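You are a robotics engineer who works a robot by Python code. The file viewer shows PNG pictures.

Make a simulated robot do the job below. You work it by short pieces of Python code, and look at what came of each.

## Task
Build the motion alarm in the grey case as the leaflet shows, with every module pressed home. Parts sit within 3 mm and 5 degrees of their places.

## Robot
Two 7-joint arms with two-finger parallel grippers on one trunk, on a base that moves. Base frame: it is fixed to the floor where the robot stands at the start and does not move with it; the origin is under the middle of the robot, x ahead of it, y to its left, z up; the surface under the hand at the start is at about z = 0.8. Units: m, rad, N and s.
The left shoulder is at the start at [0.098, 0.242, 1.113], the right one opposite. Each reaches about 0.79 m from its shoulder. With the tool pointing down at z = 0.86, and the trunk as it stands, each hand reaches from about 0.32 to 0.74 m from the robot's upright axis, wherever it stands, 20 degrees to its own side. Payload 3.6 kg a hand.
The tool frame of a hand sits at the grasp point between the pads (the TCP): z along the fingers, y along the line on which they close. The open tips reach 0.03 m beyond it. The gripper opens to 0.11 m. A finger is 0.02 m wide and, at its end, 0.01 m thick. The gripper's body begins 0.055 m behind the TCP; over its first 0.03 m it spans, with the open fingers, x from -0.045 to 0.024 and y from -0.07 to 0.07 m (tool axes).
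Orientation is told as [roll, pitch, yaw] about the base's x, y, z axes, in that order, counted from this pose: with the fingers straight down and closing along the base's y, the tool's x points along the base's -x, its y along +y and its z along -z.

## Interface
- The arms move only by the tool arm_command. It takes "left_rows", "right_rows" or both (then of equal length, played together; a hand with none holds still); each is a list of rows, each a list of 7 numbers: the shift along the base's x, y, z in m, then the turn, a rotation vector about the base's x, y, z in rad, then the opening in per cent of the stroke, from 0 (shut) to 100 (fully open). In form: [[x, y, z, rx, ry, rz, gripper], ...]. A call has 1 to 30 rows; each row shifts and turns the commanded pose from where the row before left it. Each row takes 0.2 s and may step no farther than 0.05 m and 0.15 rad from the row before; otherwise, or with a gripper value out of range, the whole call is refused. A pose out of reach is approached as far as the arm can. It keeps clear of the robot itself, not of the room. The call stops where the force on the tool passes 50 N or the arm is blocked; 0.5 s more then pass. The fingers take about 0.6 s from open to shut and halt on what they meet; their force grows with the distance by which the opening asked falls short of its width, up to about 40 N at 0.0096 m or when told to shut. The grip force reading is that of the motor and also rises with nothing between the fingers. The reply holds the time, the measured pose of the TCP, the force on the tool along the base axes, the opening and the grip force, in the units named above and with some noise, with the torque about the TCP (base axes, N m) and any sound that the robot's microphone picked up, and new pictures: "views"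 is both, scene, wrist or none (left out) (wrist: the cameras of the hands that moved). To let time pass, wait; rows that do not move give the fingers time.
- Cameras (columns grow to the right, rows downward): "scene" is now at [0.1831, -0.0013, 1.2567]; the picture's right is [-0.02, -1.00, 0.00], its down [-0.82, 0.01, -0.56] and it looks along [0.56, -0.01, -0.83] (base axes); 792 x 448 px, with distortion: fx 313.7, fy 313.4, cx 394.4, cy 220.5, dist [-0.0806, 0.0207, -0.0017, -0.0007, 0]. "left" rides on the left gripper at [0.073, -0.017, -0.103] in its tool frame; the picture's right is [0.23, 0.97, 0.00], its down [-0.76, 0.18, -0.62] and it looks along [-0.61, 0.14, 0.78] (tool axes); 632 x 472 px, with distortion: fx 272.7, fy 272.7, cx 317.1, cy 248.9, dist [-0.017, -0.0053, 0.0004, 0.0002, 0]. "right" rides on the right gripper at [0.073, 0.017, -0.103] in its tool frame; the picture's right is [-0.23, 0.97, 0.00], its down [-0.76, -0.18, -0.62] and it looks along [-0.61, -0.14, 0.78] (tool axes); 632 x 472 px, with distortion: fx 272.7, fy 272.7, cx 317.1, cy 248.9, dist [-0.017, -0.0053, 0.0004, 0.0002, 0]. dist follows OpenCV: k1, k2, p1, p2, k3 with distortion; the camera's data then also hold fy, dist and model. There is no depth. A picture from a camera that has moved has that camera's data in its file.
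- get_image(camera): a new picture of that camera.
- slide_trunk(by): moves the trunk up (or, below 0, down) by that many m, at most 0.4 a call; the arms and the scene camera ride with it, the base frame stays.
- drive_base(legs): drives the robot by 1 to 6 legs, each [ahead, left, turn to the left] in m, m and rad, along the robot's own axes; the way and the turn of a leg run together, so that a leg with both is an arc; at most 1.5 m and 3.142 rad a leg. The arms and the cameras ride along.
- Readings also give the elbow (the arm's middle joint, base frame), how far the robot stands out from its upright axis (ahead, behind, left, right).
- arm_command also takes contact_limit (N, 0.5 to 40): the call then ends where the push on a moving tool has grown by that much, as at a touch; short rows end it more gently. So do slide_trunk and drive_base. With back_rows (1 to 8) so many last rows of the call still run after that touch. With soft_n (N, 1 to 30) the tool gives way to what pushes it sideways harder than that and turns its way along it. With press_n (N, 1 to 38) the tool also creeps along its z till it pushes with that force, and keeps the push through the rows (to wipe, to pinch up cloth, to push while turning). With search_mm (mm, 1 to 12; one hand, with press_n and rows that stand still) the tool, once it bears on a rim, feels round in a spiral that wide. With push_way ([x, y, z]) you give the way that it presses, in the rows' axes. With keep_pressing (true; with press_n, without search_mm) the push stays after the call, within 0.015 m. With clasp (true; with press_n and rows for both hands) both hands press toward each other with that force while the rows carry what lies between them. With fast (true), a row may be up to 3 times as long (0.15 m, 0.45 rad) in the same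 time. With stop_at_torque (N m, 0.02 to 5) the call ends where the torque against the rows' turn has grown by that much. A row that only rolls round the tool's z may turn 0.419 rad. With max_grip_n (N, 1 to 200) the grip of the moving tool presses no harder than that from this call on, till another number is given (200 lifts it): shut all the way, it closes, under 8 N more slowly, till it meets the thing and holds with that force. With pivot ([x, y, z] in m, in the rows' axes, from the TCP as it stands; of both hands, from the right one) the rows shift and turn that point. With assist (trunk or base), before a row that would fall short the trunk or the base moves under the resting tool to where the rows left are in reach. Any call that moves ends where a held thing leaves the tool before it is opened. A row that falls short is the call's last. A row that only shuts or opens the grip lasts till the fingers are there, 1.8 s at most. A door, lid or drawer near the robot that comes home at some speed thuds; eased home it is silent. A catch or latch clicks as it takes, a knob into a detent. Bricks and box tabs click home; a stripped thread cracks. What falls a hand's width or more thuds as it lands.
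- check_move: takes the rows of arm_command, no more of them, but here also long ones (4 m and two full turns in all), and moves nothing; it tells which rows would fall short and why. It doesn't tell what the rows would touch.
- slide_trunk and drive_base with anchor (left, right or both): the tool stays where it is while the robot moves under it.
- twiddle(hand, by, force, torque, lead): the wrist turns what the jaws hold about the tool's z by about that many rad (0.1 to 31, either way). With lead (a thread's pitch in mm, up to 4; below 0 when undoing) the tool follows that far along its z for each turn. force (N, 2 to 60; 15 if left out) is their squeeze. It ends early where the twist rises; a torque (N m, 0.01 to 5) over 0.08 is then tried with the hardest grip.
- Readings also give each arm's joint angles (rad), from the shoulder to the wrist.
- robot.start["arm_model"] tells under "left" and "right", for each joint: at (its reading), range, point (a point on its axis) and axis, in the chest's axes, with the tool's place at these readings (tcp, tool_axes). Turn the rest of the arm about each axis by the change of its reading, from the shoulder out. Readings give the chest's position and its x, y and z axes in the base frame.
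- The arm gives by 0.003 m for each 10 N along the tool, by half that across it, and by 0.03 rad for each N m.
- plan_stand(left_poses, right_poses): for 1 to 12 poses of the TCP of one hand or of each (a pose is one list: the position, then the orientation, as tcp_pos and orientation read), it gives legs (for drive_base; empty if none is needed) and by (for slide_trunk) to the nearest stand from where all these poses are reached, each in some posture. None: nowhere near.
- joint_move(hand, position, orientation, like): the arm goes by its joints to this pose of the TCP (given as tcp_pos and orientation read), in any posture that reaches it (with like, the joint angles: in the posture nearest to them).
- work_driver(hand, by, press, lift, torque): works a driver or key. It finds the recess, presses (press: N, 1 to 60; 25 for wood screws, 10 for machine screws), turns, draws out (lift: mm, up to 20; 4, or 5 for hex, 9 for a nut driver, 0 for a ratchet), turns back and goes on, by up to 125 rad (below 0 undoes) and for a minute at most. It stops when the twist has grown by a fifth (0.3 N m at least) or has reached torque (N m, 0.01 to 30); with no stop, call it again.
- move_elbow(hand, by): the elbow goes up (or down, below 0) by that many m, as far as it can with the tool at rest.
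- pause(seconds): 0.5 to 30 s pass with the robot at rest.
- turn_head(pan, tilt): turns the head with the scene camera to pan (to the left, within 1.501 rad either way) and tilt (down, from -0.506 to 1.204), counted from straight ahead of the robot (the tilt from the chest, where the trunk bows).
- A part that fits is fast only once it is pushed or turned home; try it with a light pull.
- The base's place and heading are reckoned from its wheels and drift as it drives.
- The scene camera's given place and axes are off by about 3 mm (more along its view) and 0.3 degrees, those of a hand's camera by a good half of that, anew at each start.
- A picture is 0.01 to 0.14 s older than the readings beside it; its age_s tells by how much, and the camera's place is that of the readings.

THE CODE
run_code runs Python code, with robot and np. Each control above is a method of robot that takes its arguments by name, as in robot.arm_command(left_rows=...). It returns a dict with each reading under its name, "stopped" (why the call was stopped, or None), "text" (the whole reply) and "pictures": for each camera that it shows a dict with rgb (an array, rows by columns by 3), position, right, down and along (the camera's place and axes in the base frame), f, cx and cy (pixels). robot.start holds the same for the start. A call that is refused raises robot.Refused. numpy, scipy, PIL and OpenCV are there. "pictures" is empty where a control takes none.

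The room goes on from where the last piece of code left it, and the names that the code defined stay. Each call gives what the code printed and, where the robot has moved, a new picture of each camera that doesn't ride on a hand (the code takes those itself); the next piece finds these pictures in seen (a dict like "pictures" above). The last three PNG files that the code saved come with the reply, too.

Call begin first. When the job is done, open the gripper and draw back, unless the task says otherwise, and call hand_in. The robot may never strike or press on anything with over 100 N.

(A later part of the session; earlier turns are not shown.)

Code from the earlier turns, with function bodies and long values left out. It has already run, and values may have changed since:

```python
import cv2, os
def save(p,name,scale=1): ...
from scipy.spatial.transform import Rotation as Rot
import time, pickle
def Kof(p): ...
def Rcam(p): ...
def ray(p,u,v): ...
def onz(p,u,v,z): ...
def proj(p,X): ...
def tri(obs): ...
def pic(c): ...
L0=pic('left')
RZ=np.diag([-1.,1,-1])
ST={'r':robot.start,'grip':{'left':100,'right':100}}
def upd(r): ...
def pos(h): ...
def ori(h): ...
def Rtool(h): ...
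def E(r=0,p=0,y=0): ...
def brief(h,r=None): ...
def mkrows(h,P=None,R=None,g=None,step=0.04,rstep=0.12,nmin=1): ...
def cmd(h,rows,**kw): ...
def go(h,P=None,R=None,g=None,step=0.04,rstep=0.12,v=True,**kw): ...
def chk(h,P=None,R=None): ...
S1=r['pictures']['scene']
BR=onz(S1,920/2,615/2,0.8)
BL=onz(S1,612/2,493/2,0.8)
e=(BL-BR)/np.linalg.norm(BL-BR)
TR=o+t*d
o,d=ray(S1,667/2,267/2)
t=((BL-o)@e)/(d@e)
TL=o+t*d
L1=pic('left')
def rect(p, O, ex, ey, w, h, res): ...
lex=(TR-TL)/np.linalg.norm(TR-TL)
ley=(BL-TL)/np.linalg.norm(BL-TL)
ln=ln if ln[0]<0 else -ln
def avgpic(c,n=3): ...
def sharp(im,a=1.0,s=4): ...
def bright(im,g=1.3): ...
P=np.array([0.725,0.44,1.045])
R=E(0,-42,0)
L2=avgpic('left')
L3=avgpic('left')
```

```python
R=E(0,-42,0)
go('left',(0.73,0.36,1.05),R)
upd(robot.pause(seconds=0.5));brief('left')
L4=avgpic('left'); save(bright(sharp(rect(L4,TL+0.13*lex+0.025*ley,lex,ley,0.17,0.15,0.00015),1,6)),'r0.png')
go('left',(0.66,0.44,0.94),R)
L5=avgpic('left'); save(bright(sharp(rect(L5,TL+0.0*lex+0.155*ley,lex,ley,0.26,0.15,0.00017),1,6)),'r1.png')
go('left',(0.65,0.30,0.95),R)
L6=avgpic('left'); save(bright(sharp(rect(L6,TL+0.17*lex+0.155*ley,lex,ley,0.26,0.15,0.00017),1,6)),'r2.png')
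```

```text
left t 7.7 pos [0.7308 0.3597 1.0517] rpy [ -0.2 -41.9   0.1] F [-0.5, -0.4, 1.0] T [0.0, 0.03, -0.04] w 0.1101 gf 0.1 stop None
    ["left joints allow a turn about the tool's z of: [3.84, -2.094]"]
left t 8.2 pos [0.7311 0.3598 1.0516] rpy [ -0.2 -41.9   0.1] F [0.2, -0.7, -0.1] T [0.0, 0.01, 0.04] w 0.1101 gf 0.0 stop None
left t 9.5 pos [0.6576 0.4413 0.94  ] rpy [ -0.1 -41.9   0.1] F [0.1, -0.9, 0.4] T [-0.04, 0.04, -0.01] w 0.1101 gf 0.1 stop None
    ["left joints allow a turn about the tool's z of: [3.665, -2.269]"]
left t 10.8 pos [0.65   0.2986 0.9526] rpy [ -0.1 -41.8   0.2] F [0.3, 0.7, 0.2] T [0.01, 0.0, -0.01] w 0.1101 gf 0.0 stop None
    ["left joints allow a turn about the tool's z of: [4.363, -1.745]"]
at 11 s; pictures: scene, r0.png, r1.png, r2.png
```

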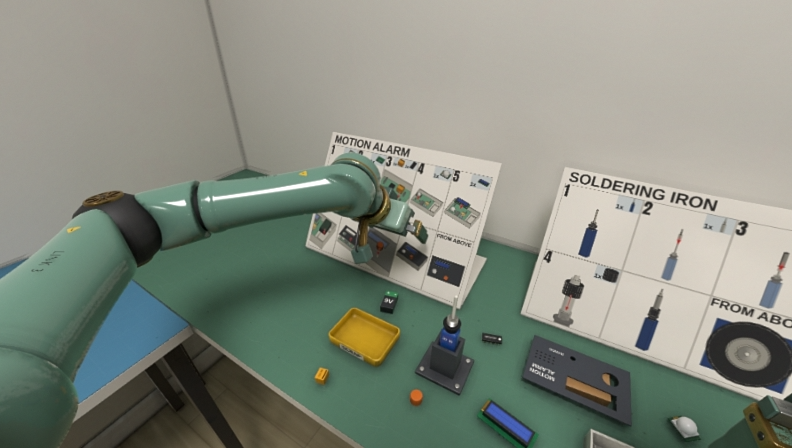

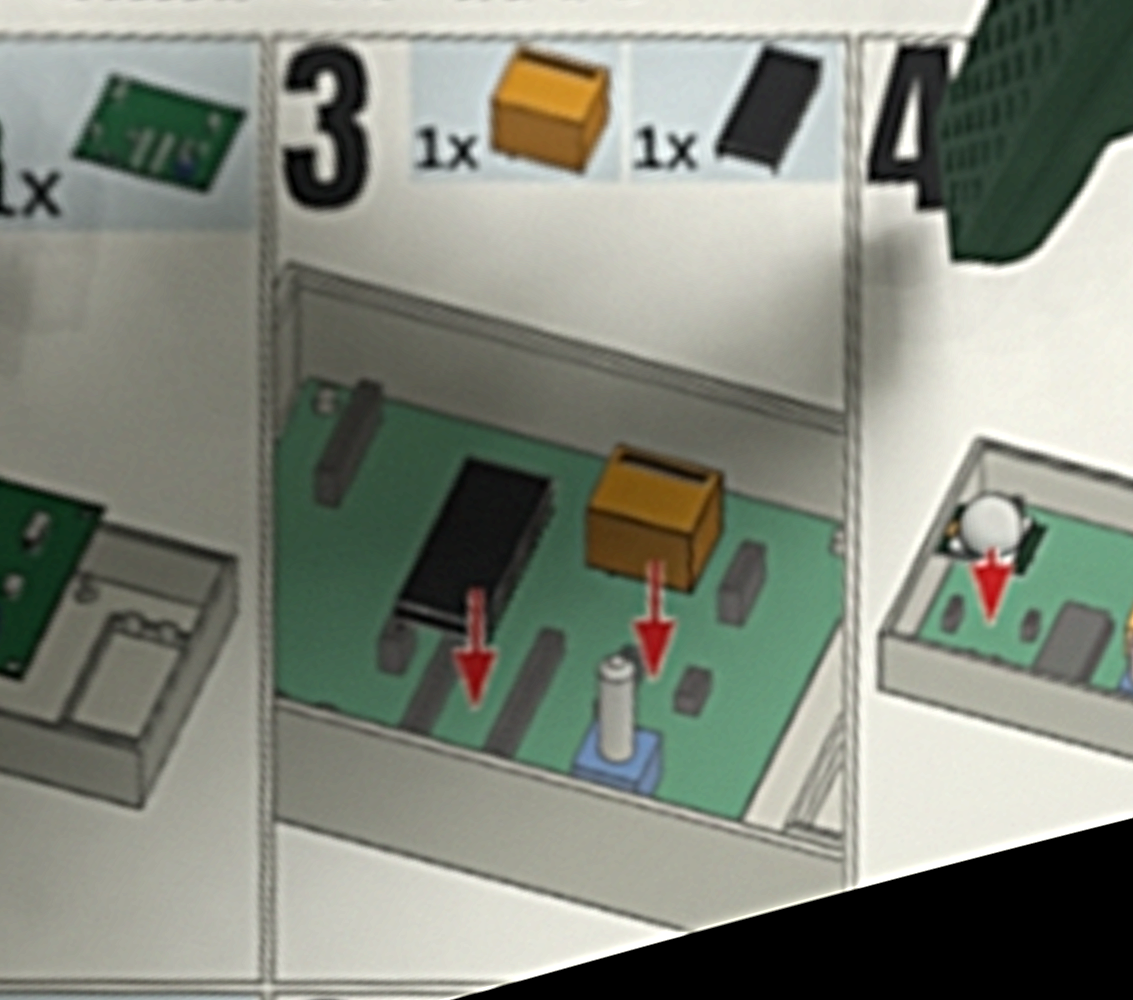

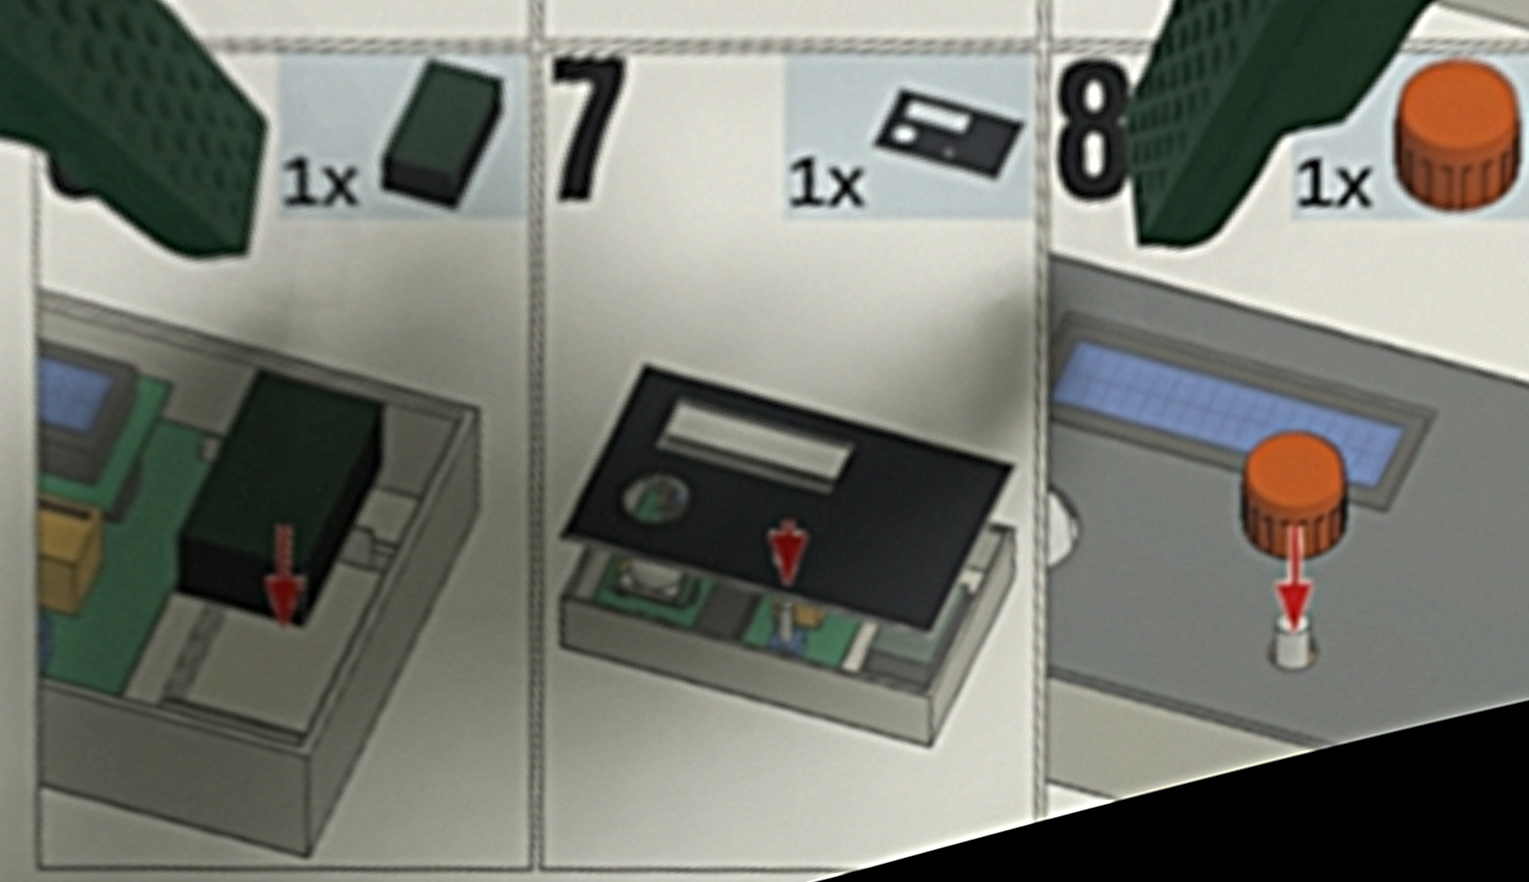

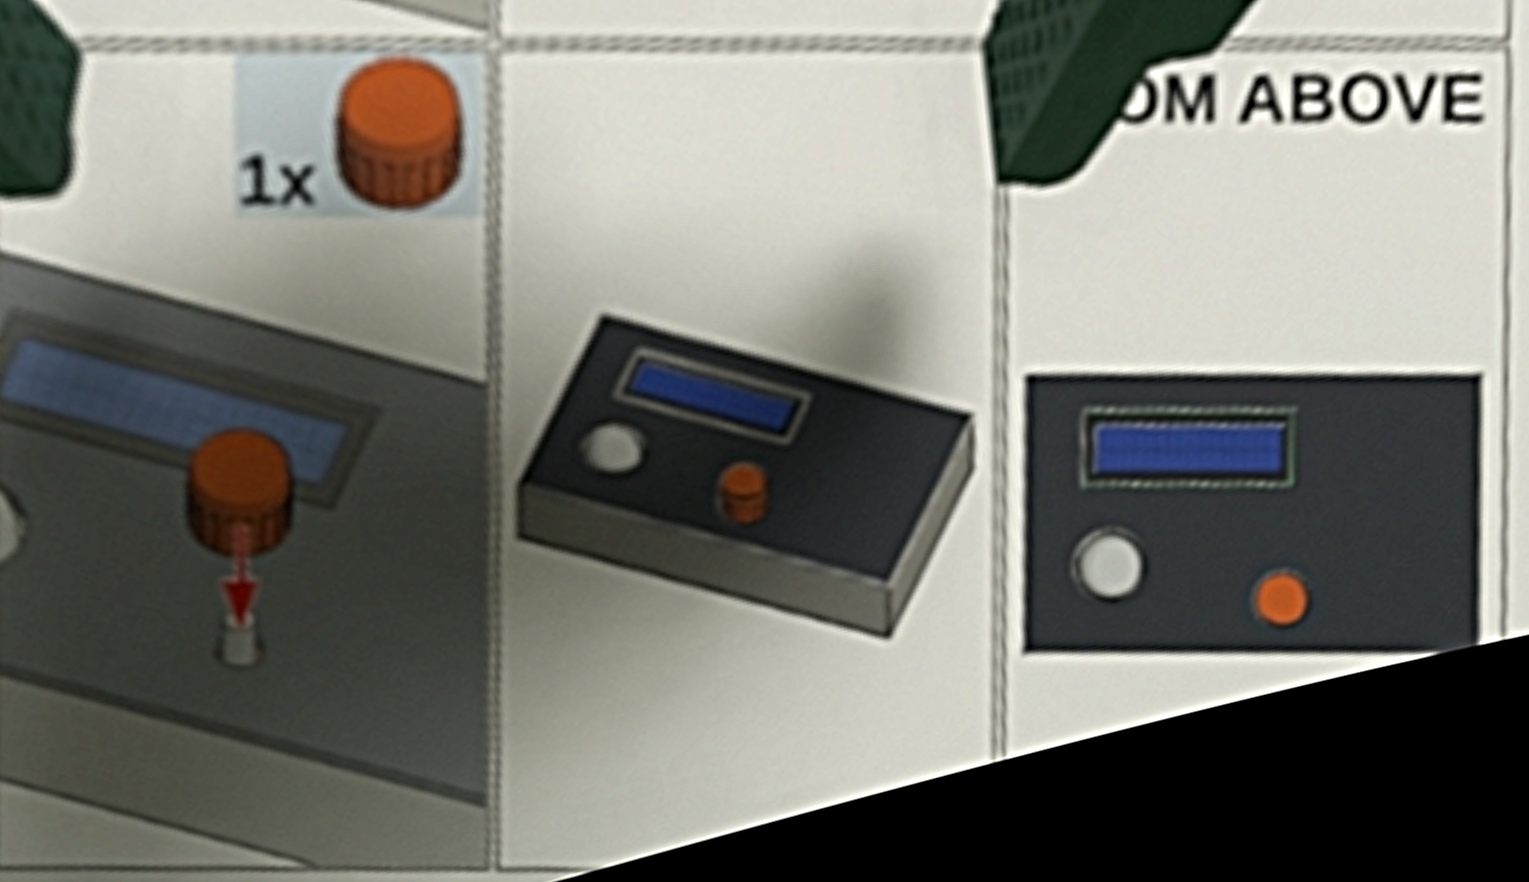

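```python
go('left',(0.58,0.32,1.0),E(0,-20,0),v=False)
go('left',(0.60,0.30,0.90),E(0,0,0))
Lb1=avgpic('left'); save(np.rot90(Lb1['rgb'],2).copy(),'a.png',2)
go('left',(0.42,0.31,0.90),E(0,0,0))
Lr1=avgpic('left'); save(np.rot90(Lr1['rgb'],2).copy(),'b.png',2)
r=upd(robot.turn_head(pan=-0.3,tilt=0.9))
```

```text
left t 13.0 pos [0.5996 0.2988 0.897 ] rpy [-0.3  0.2 -0.2] F [-0.5, 0.6, -0.1] T [-0.03, -0.03, 0.01] w 0.1101 gf 0.0 stop None
    ["left joints allow a turn about the tool's z of: [4.538, -1.92]"]
left t 14.5 pos [0.4193 0.3116 0.9007] rpy [0.3 0.1 0.2] F [-0.6, -0.4, -0.2] T [0.01, 0.06, -0.03] w 0.1101 gf 0.1 stop None
    ["left joints allow a turn about the tool's z of: [5.061, -1.571]"]
at 16 s; pictures: scene, a.png, b.png
```

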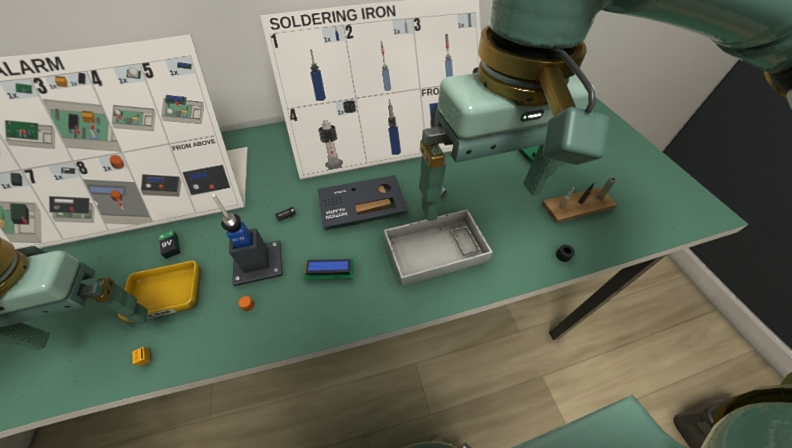

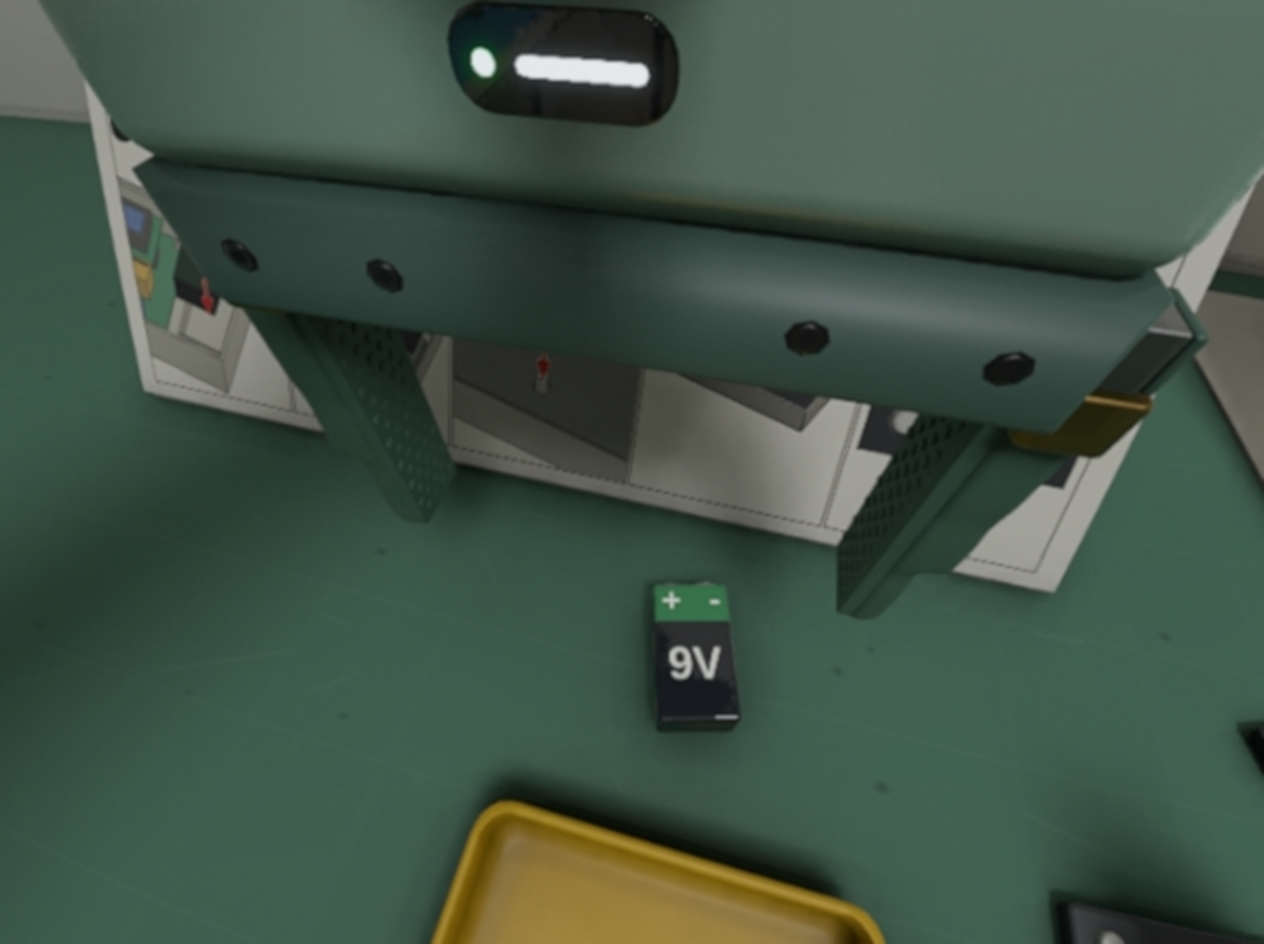

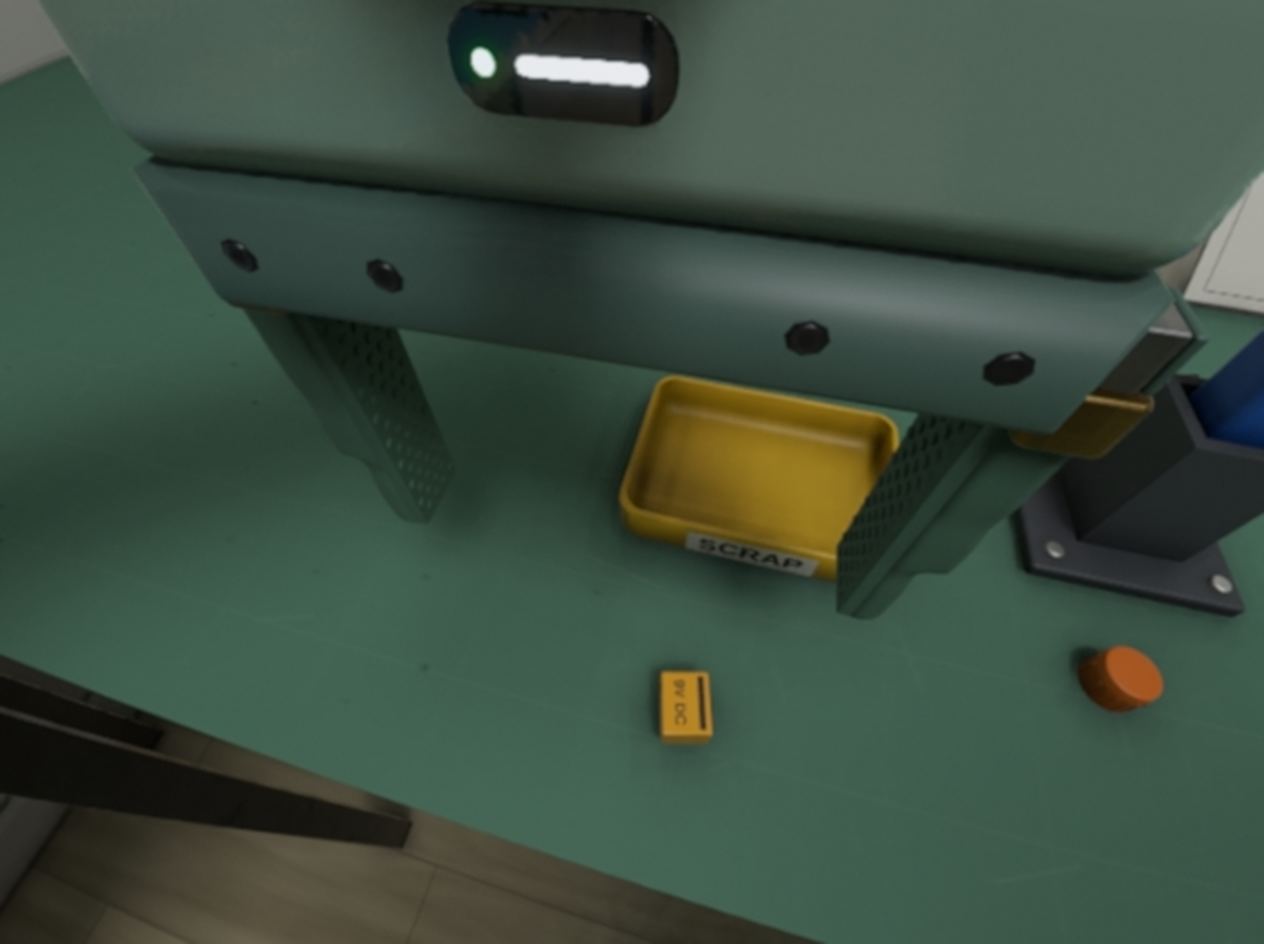

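```python
go('right',(0.46,-0.19,0.91),E(0,0,0))
Rc1=avgpic('right'); save(np.rot90(Rc1['rgb'],2).copy(),'a.png',2)
go('right',(0.52,-0.33,0.97),E(0,0,0),v=False)
go('right',(0.63,-0.52,0.92),E(0,0,0))
Rb1=avgpic('right'); save(np.rot90(Rb1['rgb'],2).copy(),'b.png',2)
```

```text
right t 17.3 pos [ 0.4573 -0.1934  0.9091] rpy [ 0.1  0.1 -0.1] F [-0.7, -0.2, -1.2] T [-0.03, -0.01, 0.01] w 0.11 gf 0.0 stop None
    ["right joints allow a turn about the tool's z of: [5.934, -0.524]"]
right t 20.1 pos [ 0.5291 -0.3405  0.9672] rpy [-0.2 -0.5 -0.2] F [0.2, 0.3, -0.3] T [-0.01, 0.03, -0.02] w 0.11 gf 0.2 stop None
    ['right hand out of reach, approached as far as the arm can: row 1 (row 1: joint 7 at its end (1 is at the shoulder); short by 0.021 m and 0.0 rad)', "right joints allow a turn about the tool's z of: [5.934, 0.0]"]
at 20 s; pictures: scene, a.png, b.png
```

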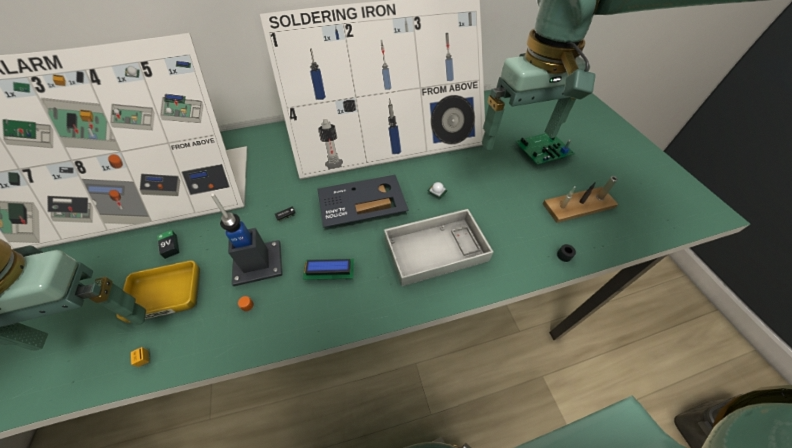

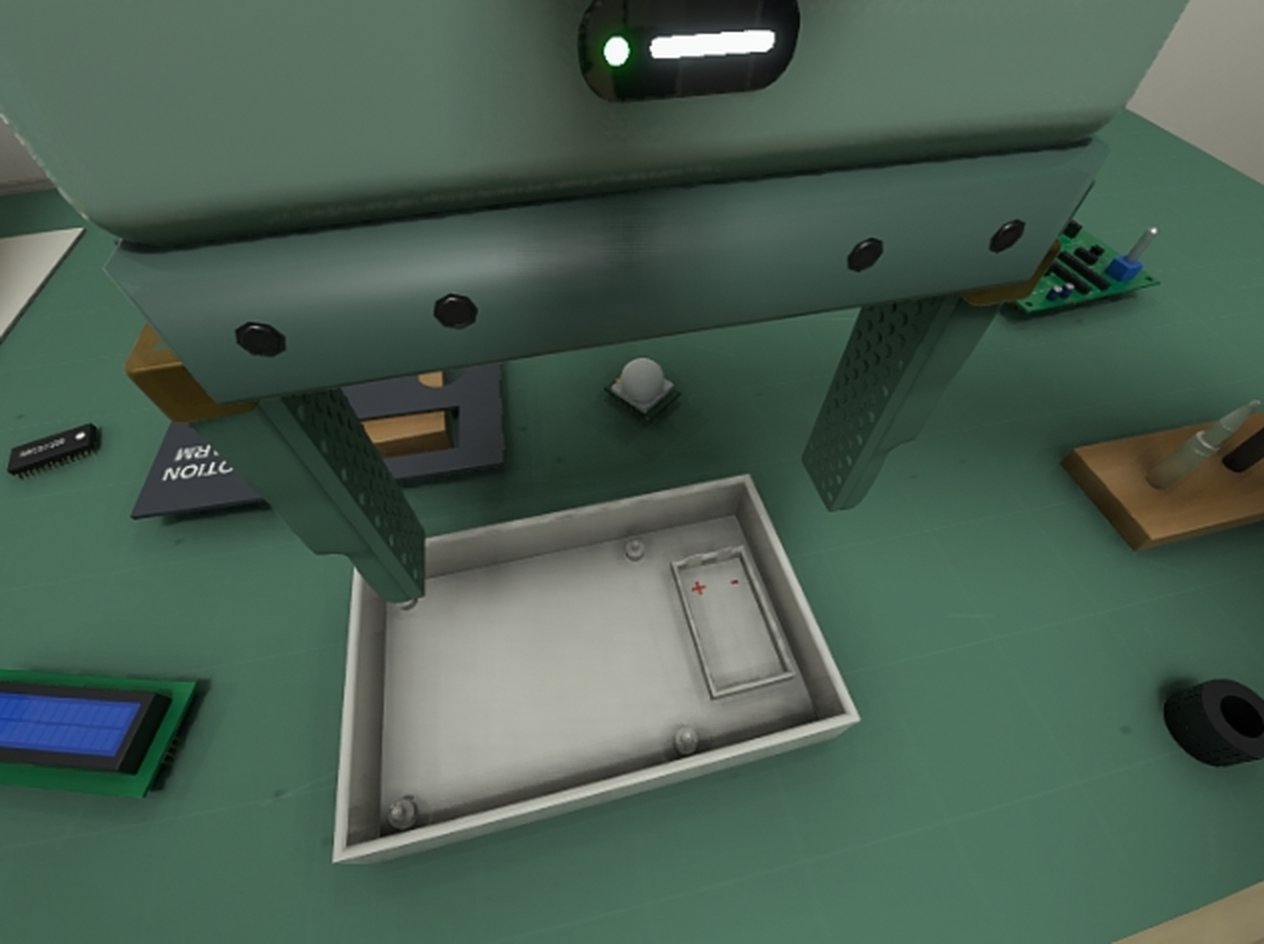

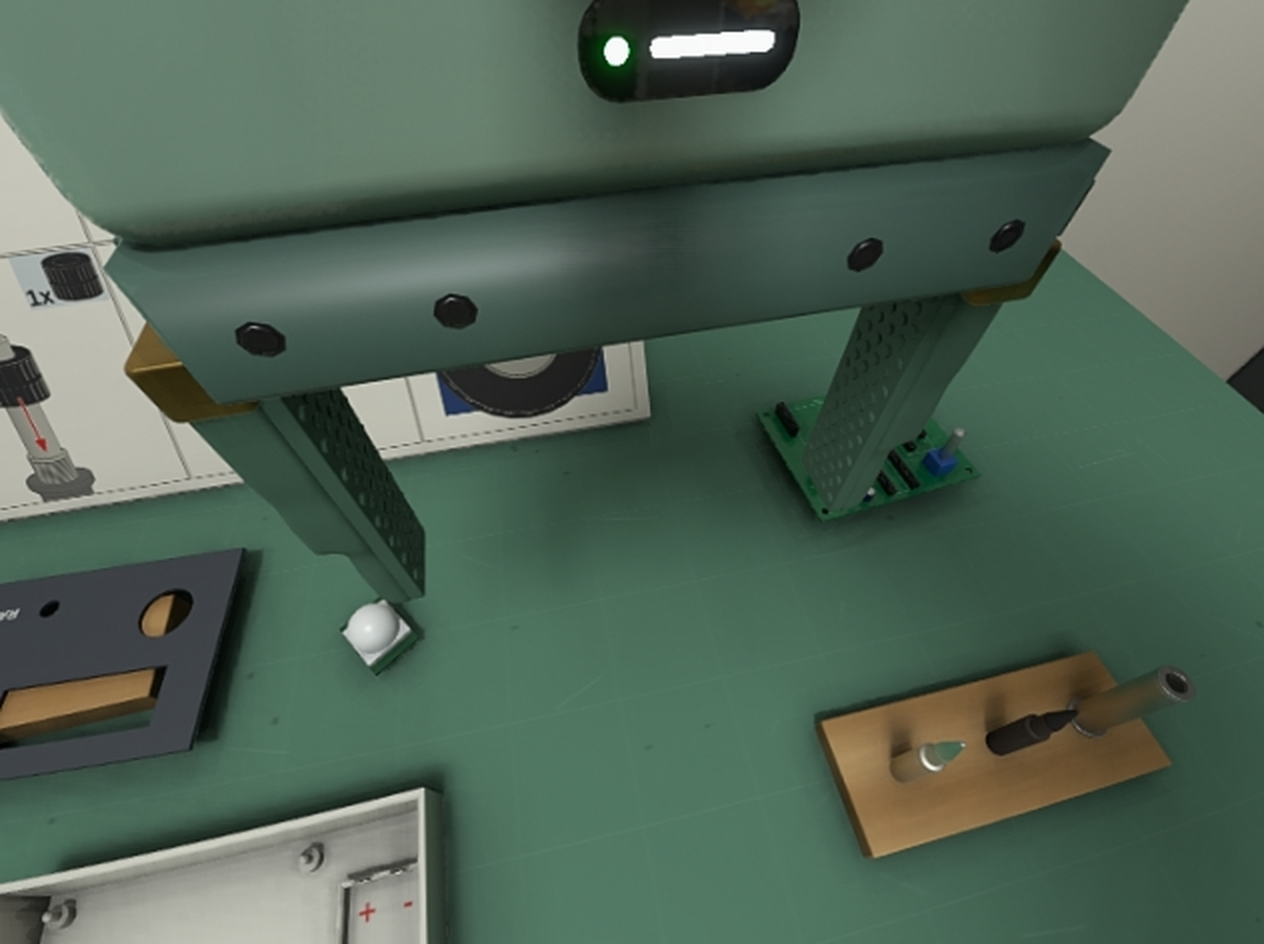

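```python
AM=robot.start['arm_model']
def chest(r=None):
    r=r or ST['r']; return np.array(r['chest position']),np.array(r['chest axes']).T
def fk(h,q,ch=None,pts=False):
    m=AM[h]; R=np.eye(3); t=np.zeros(3); out=[]
    for i in range(7):
        a=np.array(m['axis'][i]);a=a/np.linalg.norm(a);p=np.array(m['point'][i])
        out.append(R@p+t)
        Ri=Rot.from_rotvec(a*(q[i]-m['at'][i])).as_matrix()
        t=R@(p-Ri@p)+t; R=R@Ri
    P=R@np.array(m['tcp'])+t; Rt=R@np.array(m['tool_axes']).T
    c,C=ch or chest()
    if pts: return C@P+c,C@Rt,np.array([C@o+c for o in out])
    return C@P+c,C@Rt
for h in ['left','right']:
    P,Rt=fk(h,ST['r'][h+'_joint angles']); print(P,pos(h)); print(np.abs(Rt-Rtool(h)).max()); print(ST['r'][h+'_joint angles'],ST['r'][h+'_elbow'])
from scipy.optimize import least_squares
def ik(h,P,R,q0,ch=None,w=0.0):
    lo,hi=np.array(AM[h]['range']).T; Rt=R.as_matrix()@RZ; q0=np.clip(q0,lo+1e-3,hi-1e-3)
    def f(q):
        p,r=fk(h,q,ch); return np.r_[(p-P)*10,Rot.from_matrix(r@Rt.T).as_rotvec()*2,w*(q-q0)+1e-3*(q-q0)]
    s=least_squares(f,q0,bounds=(lo,hi),max_nfev=60); e=f(s.x)
    return s.x,np.linalg.norm(e[:3])/10,np.linalg.norm(e[3:6])/2
rng=np.random.default_rng(0)
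lo,hi=np.array(AM['right']['range']).T
t=time.time()
for i in range(30):
    q,e1,e2=ik('right',np.array([0.45,-0.19,0.86]),E(),rng.uniform(lo,hi))
    if e1<1e-3 and e2<1e-2: print(q.round(2),fk('right',q,pts=True)[2][3])
print(time.time()-t)
print(ST['r']['text'])
```

```text
[0.4183 0.3135 0.9019] [0.4197 0.3125 0.9025]
0.0009267389284049999
[1.792, 1.243, -1.634, 2.183, 2.122, -1.848, 1.532] [0.2269, 0.5285, 1.1085]
[ 0.5302 -0.341   0.9684] [ 0.5291 -0.3405  0.9672]
0.0023412241276156483
[2.492, 0.867, -2.421, 1.684, -1.599, 1.499, -3.009] [0.2782, -0.467, 1.2323]
[ 1.38  0.8  -1.27  2.06 -2.54  2.09 -2.66] [ 0.3187 -0.4464  1.022 ]
[ 1.61  0.83 -1.55  2.06 -2.32  1.85 -2.49] [ 0.3273 -0.4515  1.0679]
[-0.94  2.47  0.86  2.06 -1.81  1.22 -2.23] [ 0.3439 -0.4171  1.1947]
[ 2.4   0.47 -2.57  2.06 -1.53  0.89 -2.19] [ 0.3468 -0.3696  1.2521]
[ 1.13  0.71 -0.96  2.06  2.12 -2.44  2.06] [ 0.3067 -0.4278  0.9682]
[-0.83  2.57  0.71  2.06  2.03 -1.05  1.51] [ 0.346  -0.3953  1.2254]
[ 0.97  0.61 -0.76  2.06  2.33 -2.83  2.31] [ 0.2965 -0.4036  0.9292]
[ 1.11  0.71 -0.94  2.06  2.13 -2.47  2.08] [ 0.3057 -0.4258  0.9642]
[-1.15  2.37  1.13  2.06  1.98 -1.46  1.68] [ 0.3388 -0.4396  1.1454]
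2.7200984954833984
time: 20.1
left_tcp_pos: [0.4197, 0.3125, 0.9025]
left_orientation: [0.003, 0.007, 0.006]
left_wrist_force: [0.4, -0.8, -0.3]
left_wrist_torque: [0.02, 0.04, 0.0]
left_gripper_width: 0.1101
left_finger_force: 0.0
left_joint angles: [1.792, 1.243, -1.634, 2.183, 2.122, -1.848, 1.532]
left_elbow: [0.2269, 0.5285, 1.1085]
right_tcp_pos: [0.5291, -0.3405, 0.9672]
right_orientation: [-0.003, -0.008, -0.003]
right_wrist_force: [0.2, 0.3, -0.3]
right_wrist_torque: [-0.01, 0.03, -0.02]
right_gripper_width: 0.11
right_finger_force: 0.2
right_joint angles: [2.492, 0.867, -2.421, 1.684, -1.599, 1.499, -3.009]
right_elbow: [0.2782, -0.467, 1.2323]
right hand out of reach, approached as far as the arm can: row 1 (row 1: joint 7 at its end (1 is at the shoulder); short by 0.021 m and 0.0 rad)
right joints allow a turn about the tool's z of: [5.934, 0.0]
trunk travel left (down, up): [-0.23, 0.533]
robot x, y, heading: [0.0039, -0.0003, -0.002]
stands out: [0.575, 0.27, 0.594, 0.545]
chest position: [0.0798, 0.0003, 1.1141]
chest axes: [[0.9753, -0.0001, -0.2209], [0.0001, 1.0, -0.0001], [0.2209, 0.0001, 0.9753]]
head pan, tilt: [-0.298, 0.899]
at 20 s; pictures: none, as the robot has not moved
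```

```python
go('right',(0.45,-0.28,1.05),E(0,0,-15))
q0=np.array(ST['r']['right_joint angles'])
q,e1,e2=ik('right',np.array([0.45,-0.28,1.05]),E(0,0,-15),np.r_[q0[:4],2.2,-1.8,1.6],w=0.01);print(q0,q,e1,e2)
for s in np.linspace(0,1,11):
    P,Rt,J=fk('right',q0+(q-q0)*s,pts=True); print(round(s,1),P,Rt[:,2])
```

```text
right t 21.4 pos [ 0.4515 -0.2802  1.0493] rpy [ -0.1   0.  -14.7] F [0.4, -0.3, -0.8] T [-0.01, -0.03, -0.01] w 0.11 gf 0.0 stop None
    ["right joints allow a turn about the tool's z of: [6.109, -0.349]"]
[ 2.559  0.979 -2.107  1.986 -1.74   1.859 -2.588] [ 2.5984  0.9652 -2.1534  1.9848  2.5857 -1.8294  1.7123] 1.8261979940533319e-06 1.3858570557820606e-05
0.0 [ 0.4499 -0.2802  1.0483] [-0.0014  0.0001 -1.    ]
0.1 [ 0.4453 -0.2089  1.0624] [-0.0253  0.3747 -0.9268]
0.2 [ 0.4506 -0.1461  1.1039] [ 0.0025  0.7053 -0.7089]
0.3 [ 0.475  -0.1086  1.1608] [ 0.1314  0.9023 -0.4106]
0.4 [ 0.5186 -0.1051  1.2101] [ 0.3609  0.9201 -0.1521]
0.5 [ 0.569  -0.1321  1.23  ] [ 0.6264  0.778  -0.0482]
0.6 [ 0.6065 -0.1758  1.2115] [ 0.8235  0.5479 -0.1469]
0.7 [ 0.6131 -0.2197  1.163 ] [ 0.8584  0.3173 -0.4031]
0.8 [ 0.5822 -0.2519  1.1061] [ 0.6956  0.1476 -0.7031]
0.9 [ 0.5217 -0.2702  1.0642] [ 0.377   0.0514 -0.9248]
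1.0 [ 0.45 -0.28  1.05] [ 0.  0. -1.]
at 21 s; pictures: scene
```

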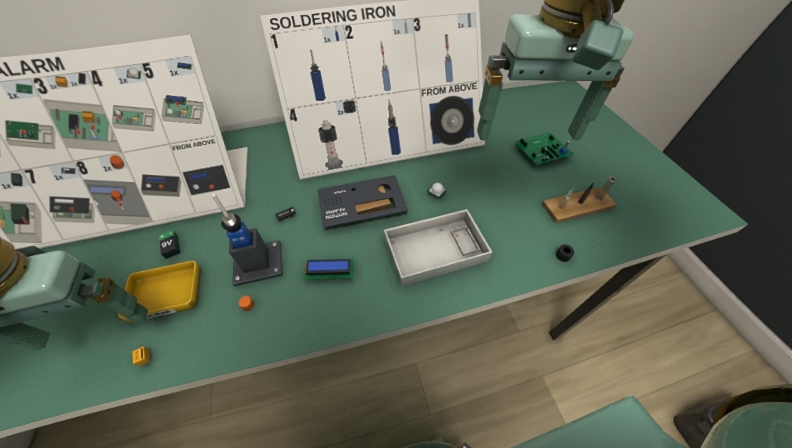

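```python
try:
    r=upd(robot.joint_move(hand='right',position=[0.45,-0.28,1.05],orientation=[0,0,float(np.radians(-15))],like=[float(x) for x in q]))
    brief('right'); print(r['right_joint angles'])
except robot.Refused as e: print('refused',e)
```

```text
right t 27.1 pos [ 0.4504 -0.2803  1.0492] rpy [  0.1  -0.1 -15.2] F [-1.0, 0.6, 0.5] T [-0.01, 0.0, -0.03] w 0.11 gf 0.1 stop None
[2.594, 0.97, -2.155, 1.99, 2.578, -1.822, 1.712]
at 27 s; pictures: scene
```

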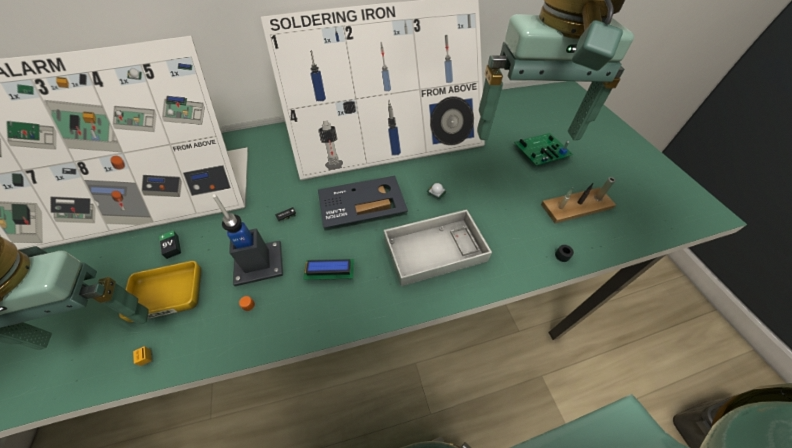

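```python
go('left',(0.38,0.34,1.08),E())
def top(p,c,z,w=0.1,h=None,res=0.0002):
    h=h or w
    return rect(p,[c[0]+h/2,c[1]+w/2,z],[0,-1,0],[-1,0,0],w,h,res)
go('right',(0.575,-0.225,0.885),E(0,0,0))
Rp1=avgpic('right'); save(np.rot90(Rp1['rgb'],2).copy(),'a.png',2)
go('right',(0.60,-0.08,0.93),E(0,0,0))
Rl1=avgpic('right'); save(np.rot90(Rl1['rgb'],2).copy(),'b.png',2)
go('right',(0.47,-0.03,0.89),E(0,0,0))
Rd1=avgpic('right'); save(np.rot90(Rd1['rgb'],2).copy(),'c.png',2)
```

```text
left t 28.9 pos [0.3823 0.3391 1.0806] rpy [-0.1 -0.3 -0.3] F [0.0, -0.2, 0.2] T [0.0, 0.0, -0.01] w 0.1101 gf 0.0 stop None
    ["left joints allow a turn about the tool's z of: [4.712, -1.396]"]
right t 30.5 pos [ 0.5757 -0.2264  0.8871] rpy [-0.1  0.2  0.1] F [0.8, -0.2, 0.1] T [0.0, 0.0, 0.0] w 0.11 gf 0.1 stop None
    ["right joints allow a turn about the tool's z of: [2.094, -4.538]"]
right t 32.1 pos [ 0.6001 -0.0778  0.9308] rpy [-0.2  0.2  0. ] F [0.6, -0.7, -0.1] T [-0.02, 0.02, -0.01] w 0.11 gf 0.1 stop None
    ["right joints allow a turn about the tool's z of: [1.92, -5.061]"]
right t 33.4 pos [ 0.4688 -0.0316  0.887 ] rpy [-0.1 -0.3  0. ] F [0.3, 0.3, -0.1] T [0.02, -0.04, -0.01] w 0.11 gf 0.0 stop None
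    ["right joints allow a turn about the tool's z of: [1.745, -5.585]"]
at 33 s; pictures: scene, a.png, b.png, c.png
```

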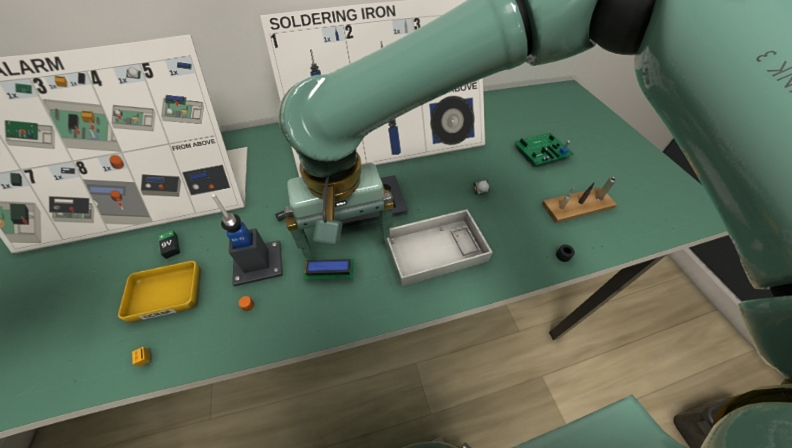

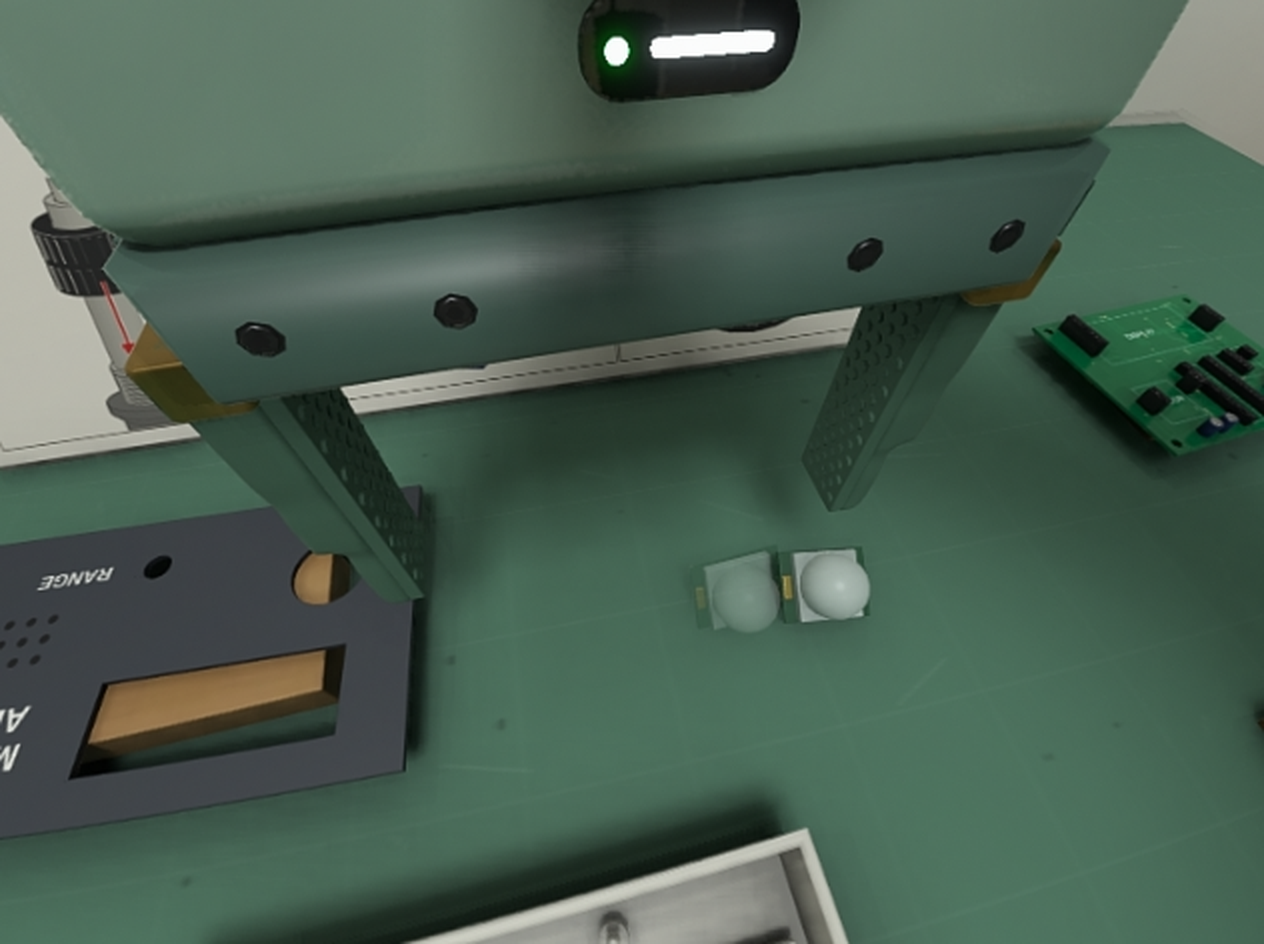

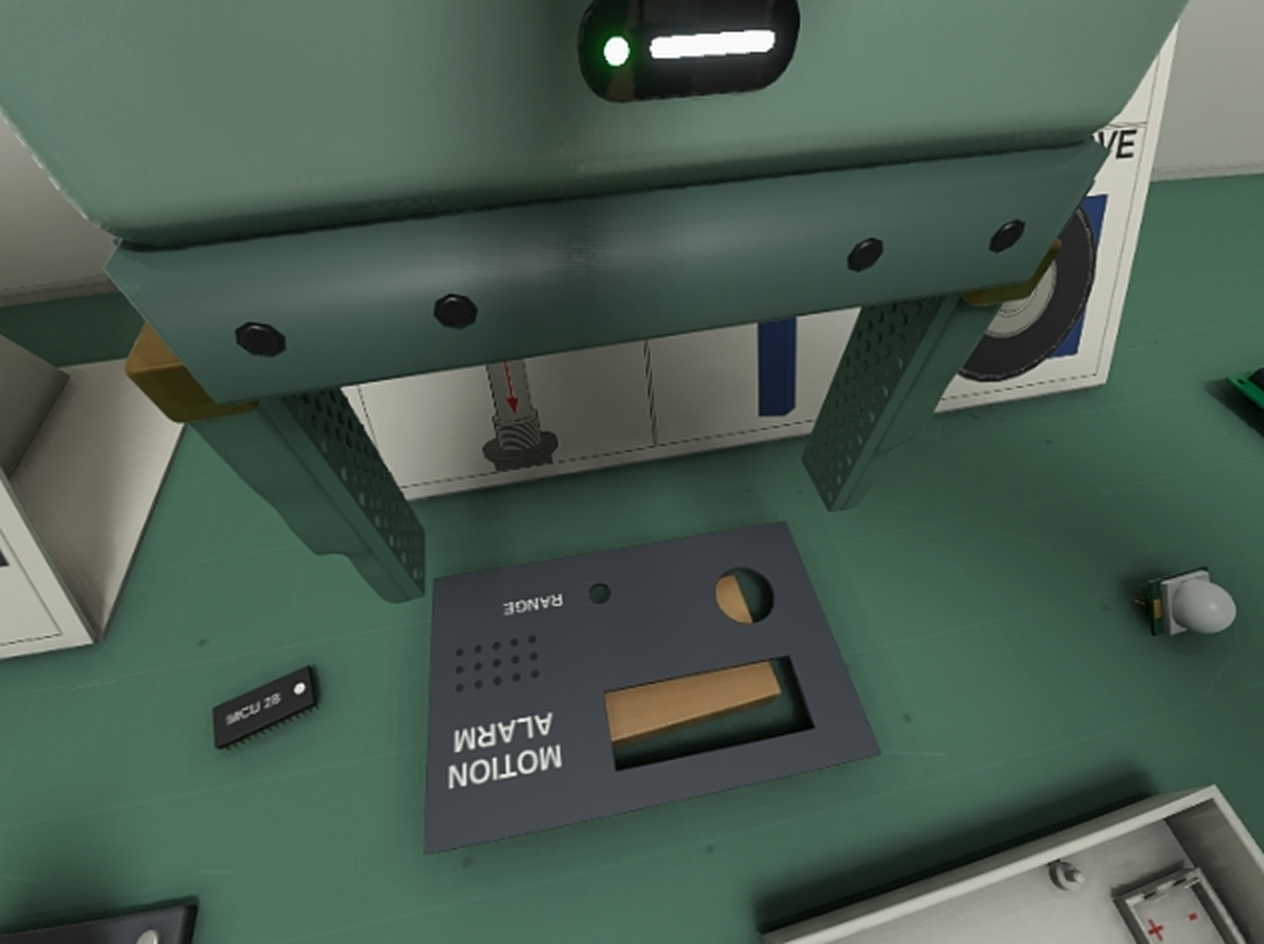

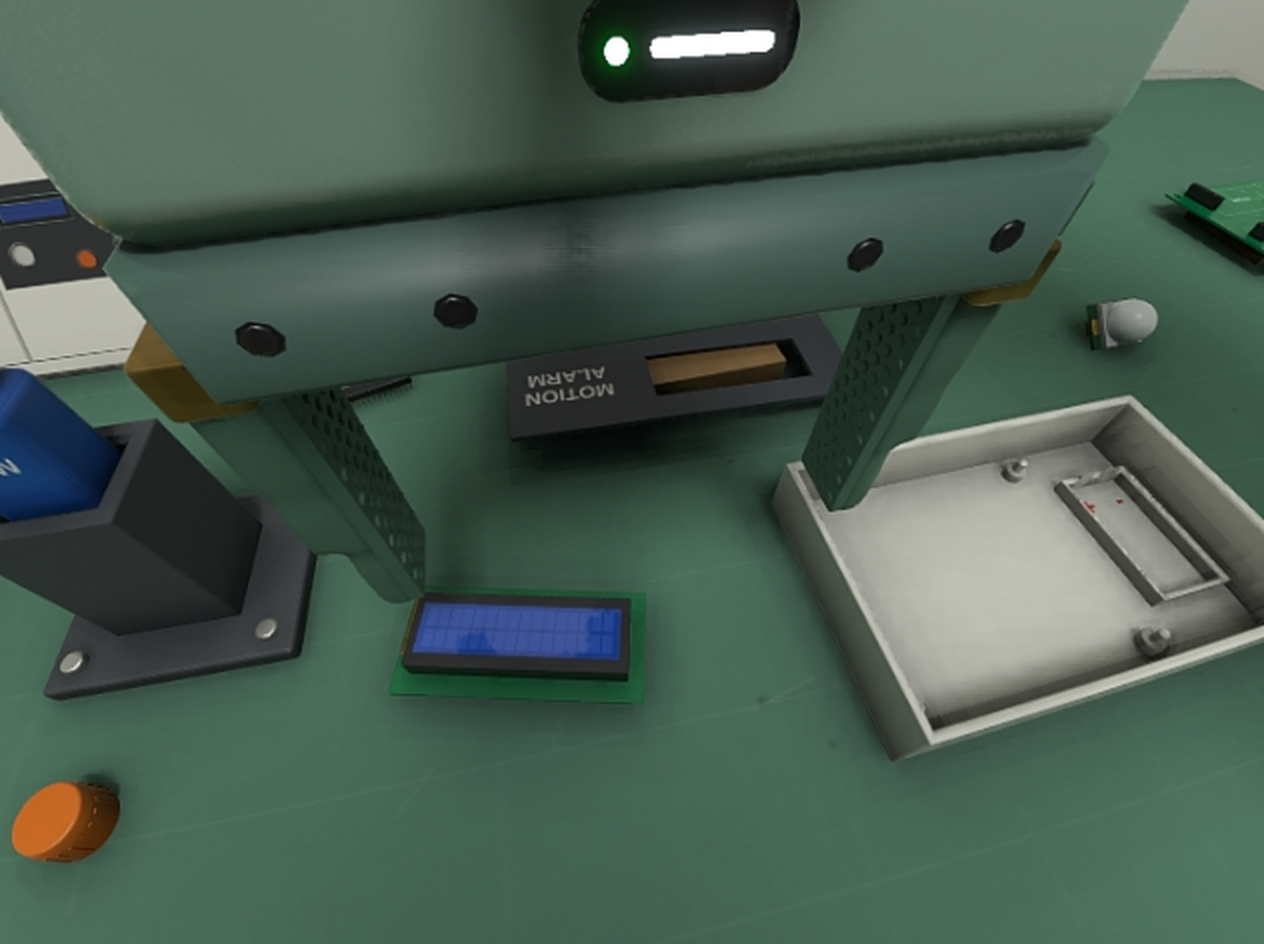

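```python
ims=[]
for i in range(6):
    r=upd(robot.pause(seconds=0.5))
    p=pic('right'); ims.append(cv2.resize(p['rgb'][270:350,20:120][::-1,::-1],None,fx=5,fy=5,interpolation=cv2.INTER_CUBIC))
    print(r['time'],[l for l in r['text'].split('\n') if 'sound' in l or 'hear' in l])
save(np.vstack([np.hstack(ims[:3]),np.hstack(ims[3:])]),'a.png')
```

```text
33.9 []
34.4 []
34.9 []
35.5 []
36.0 []
36.5 []
at 36 s; pictures: scene, a.png
```

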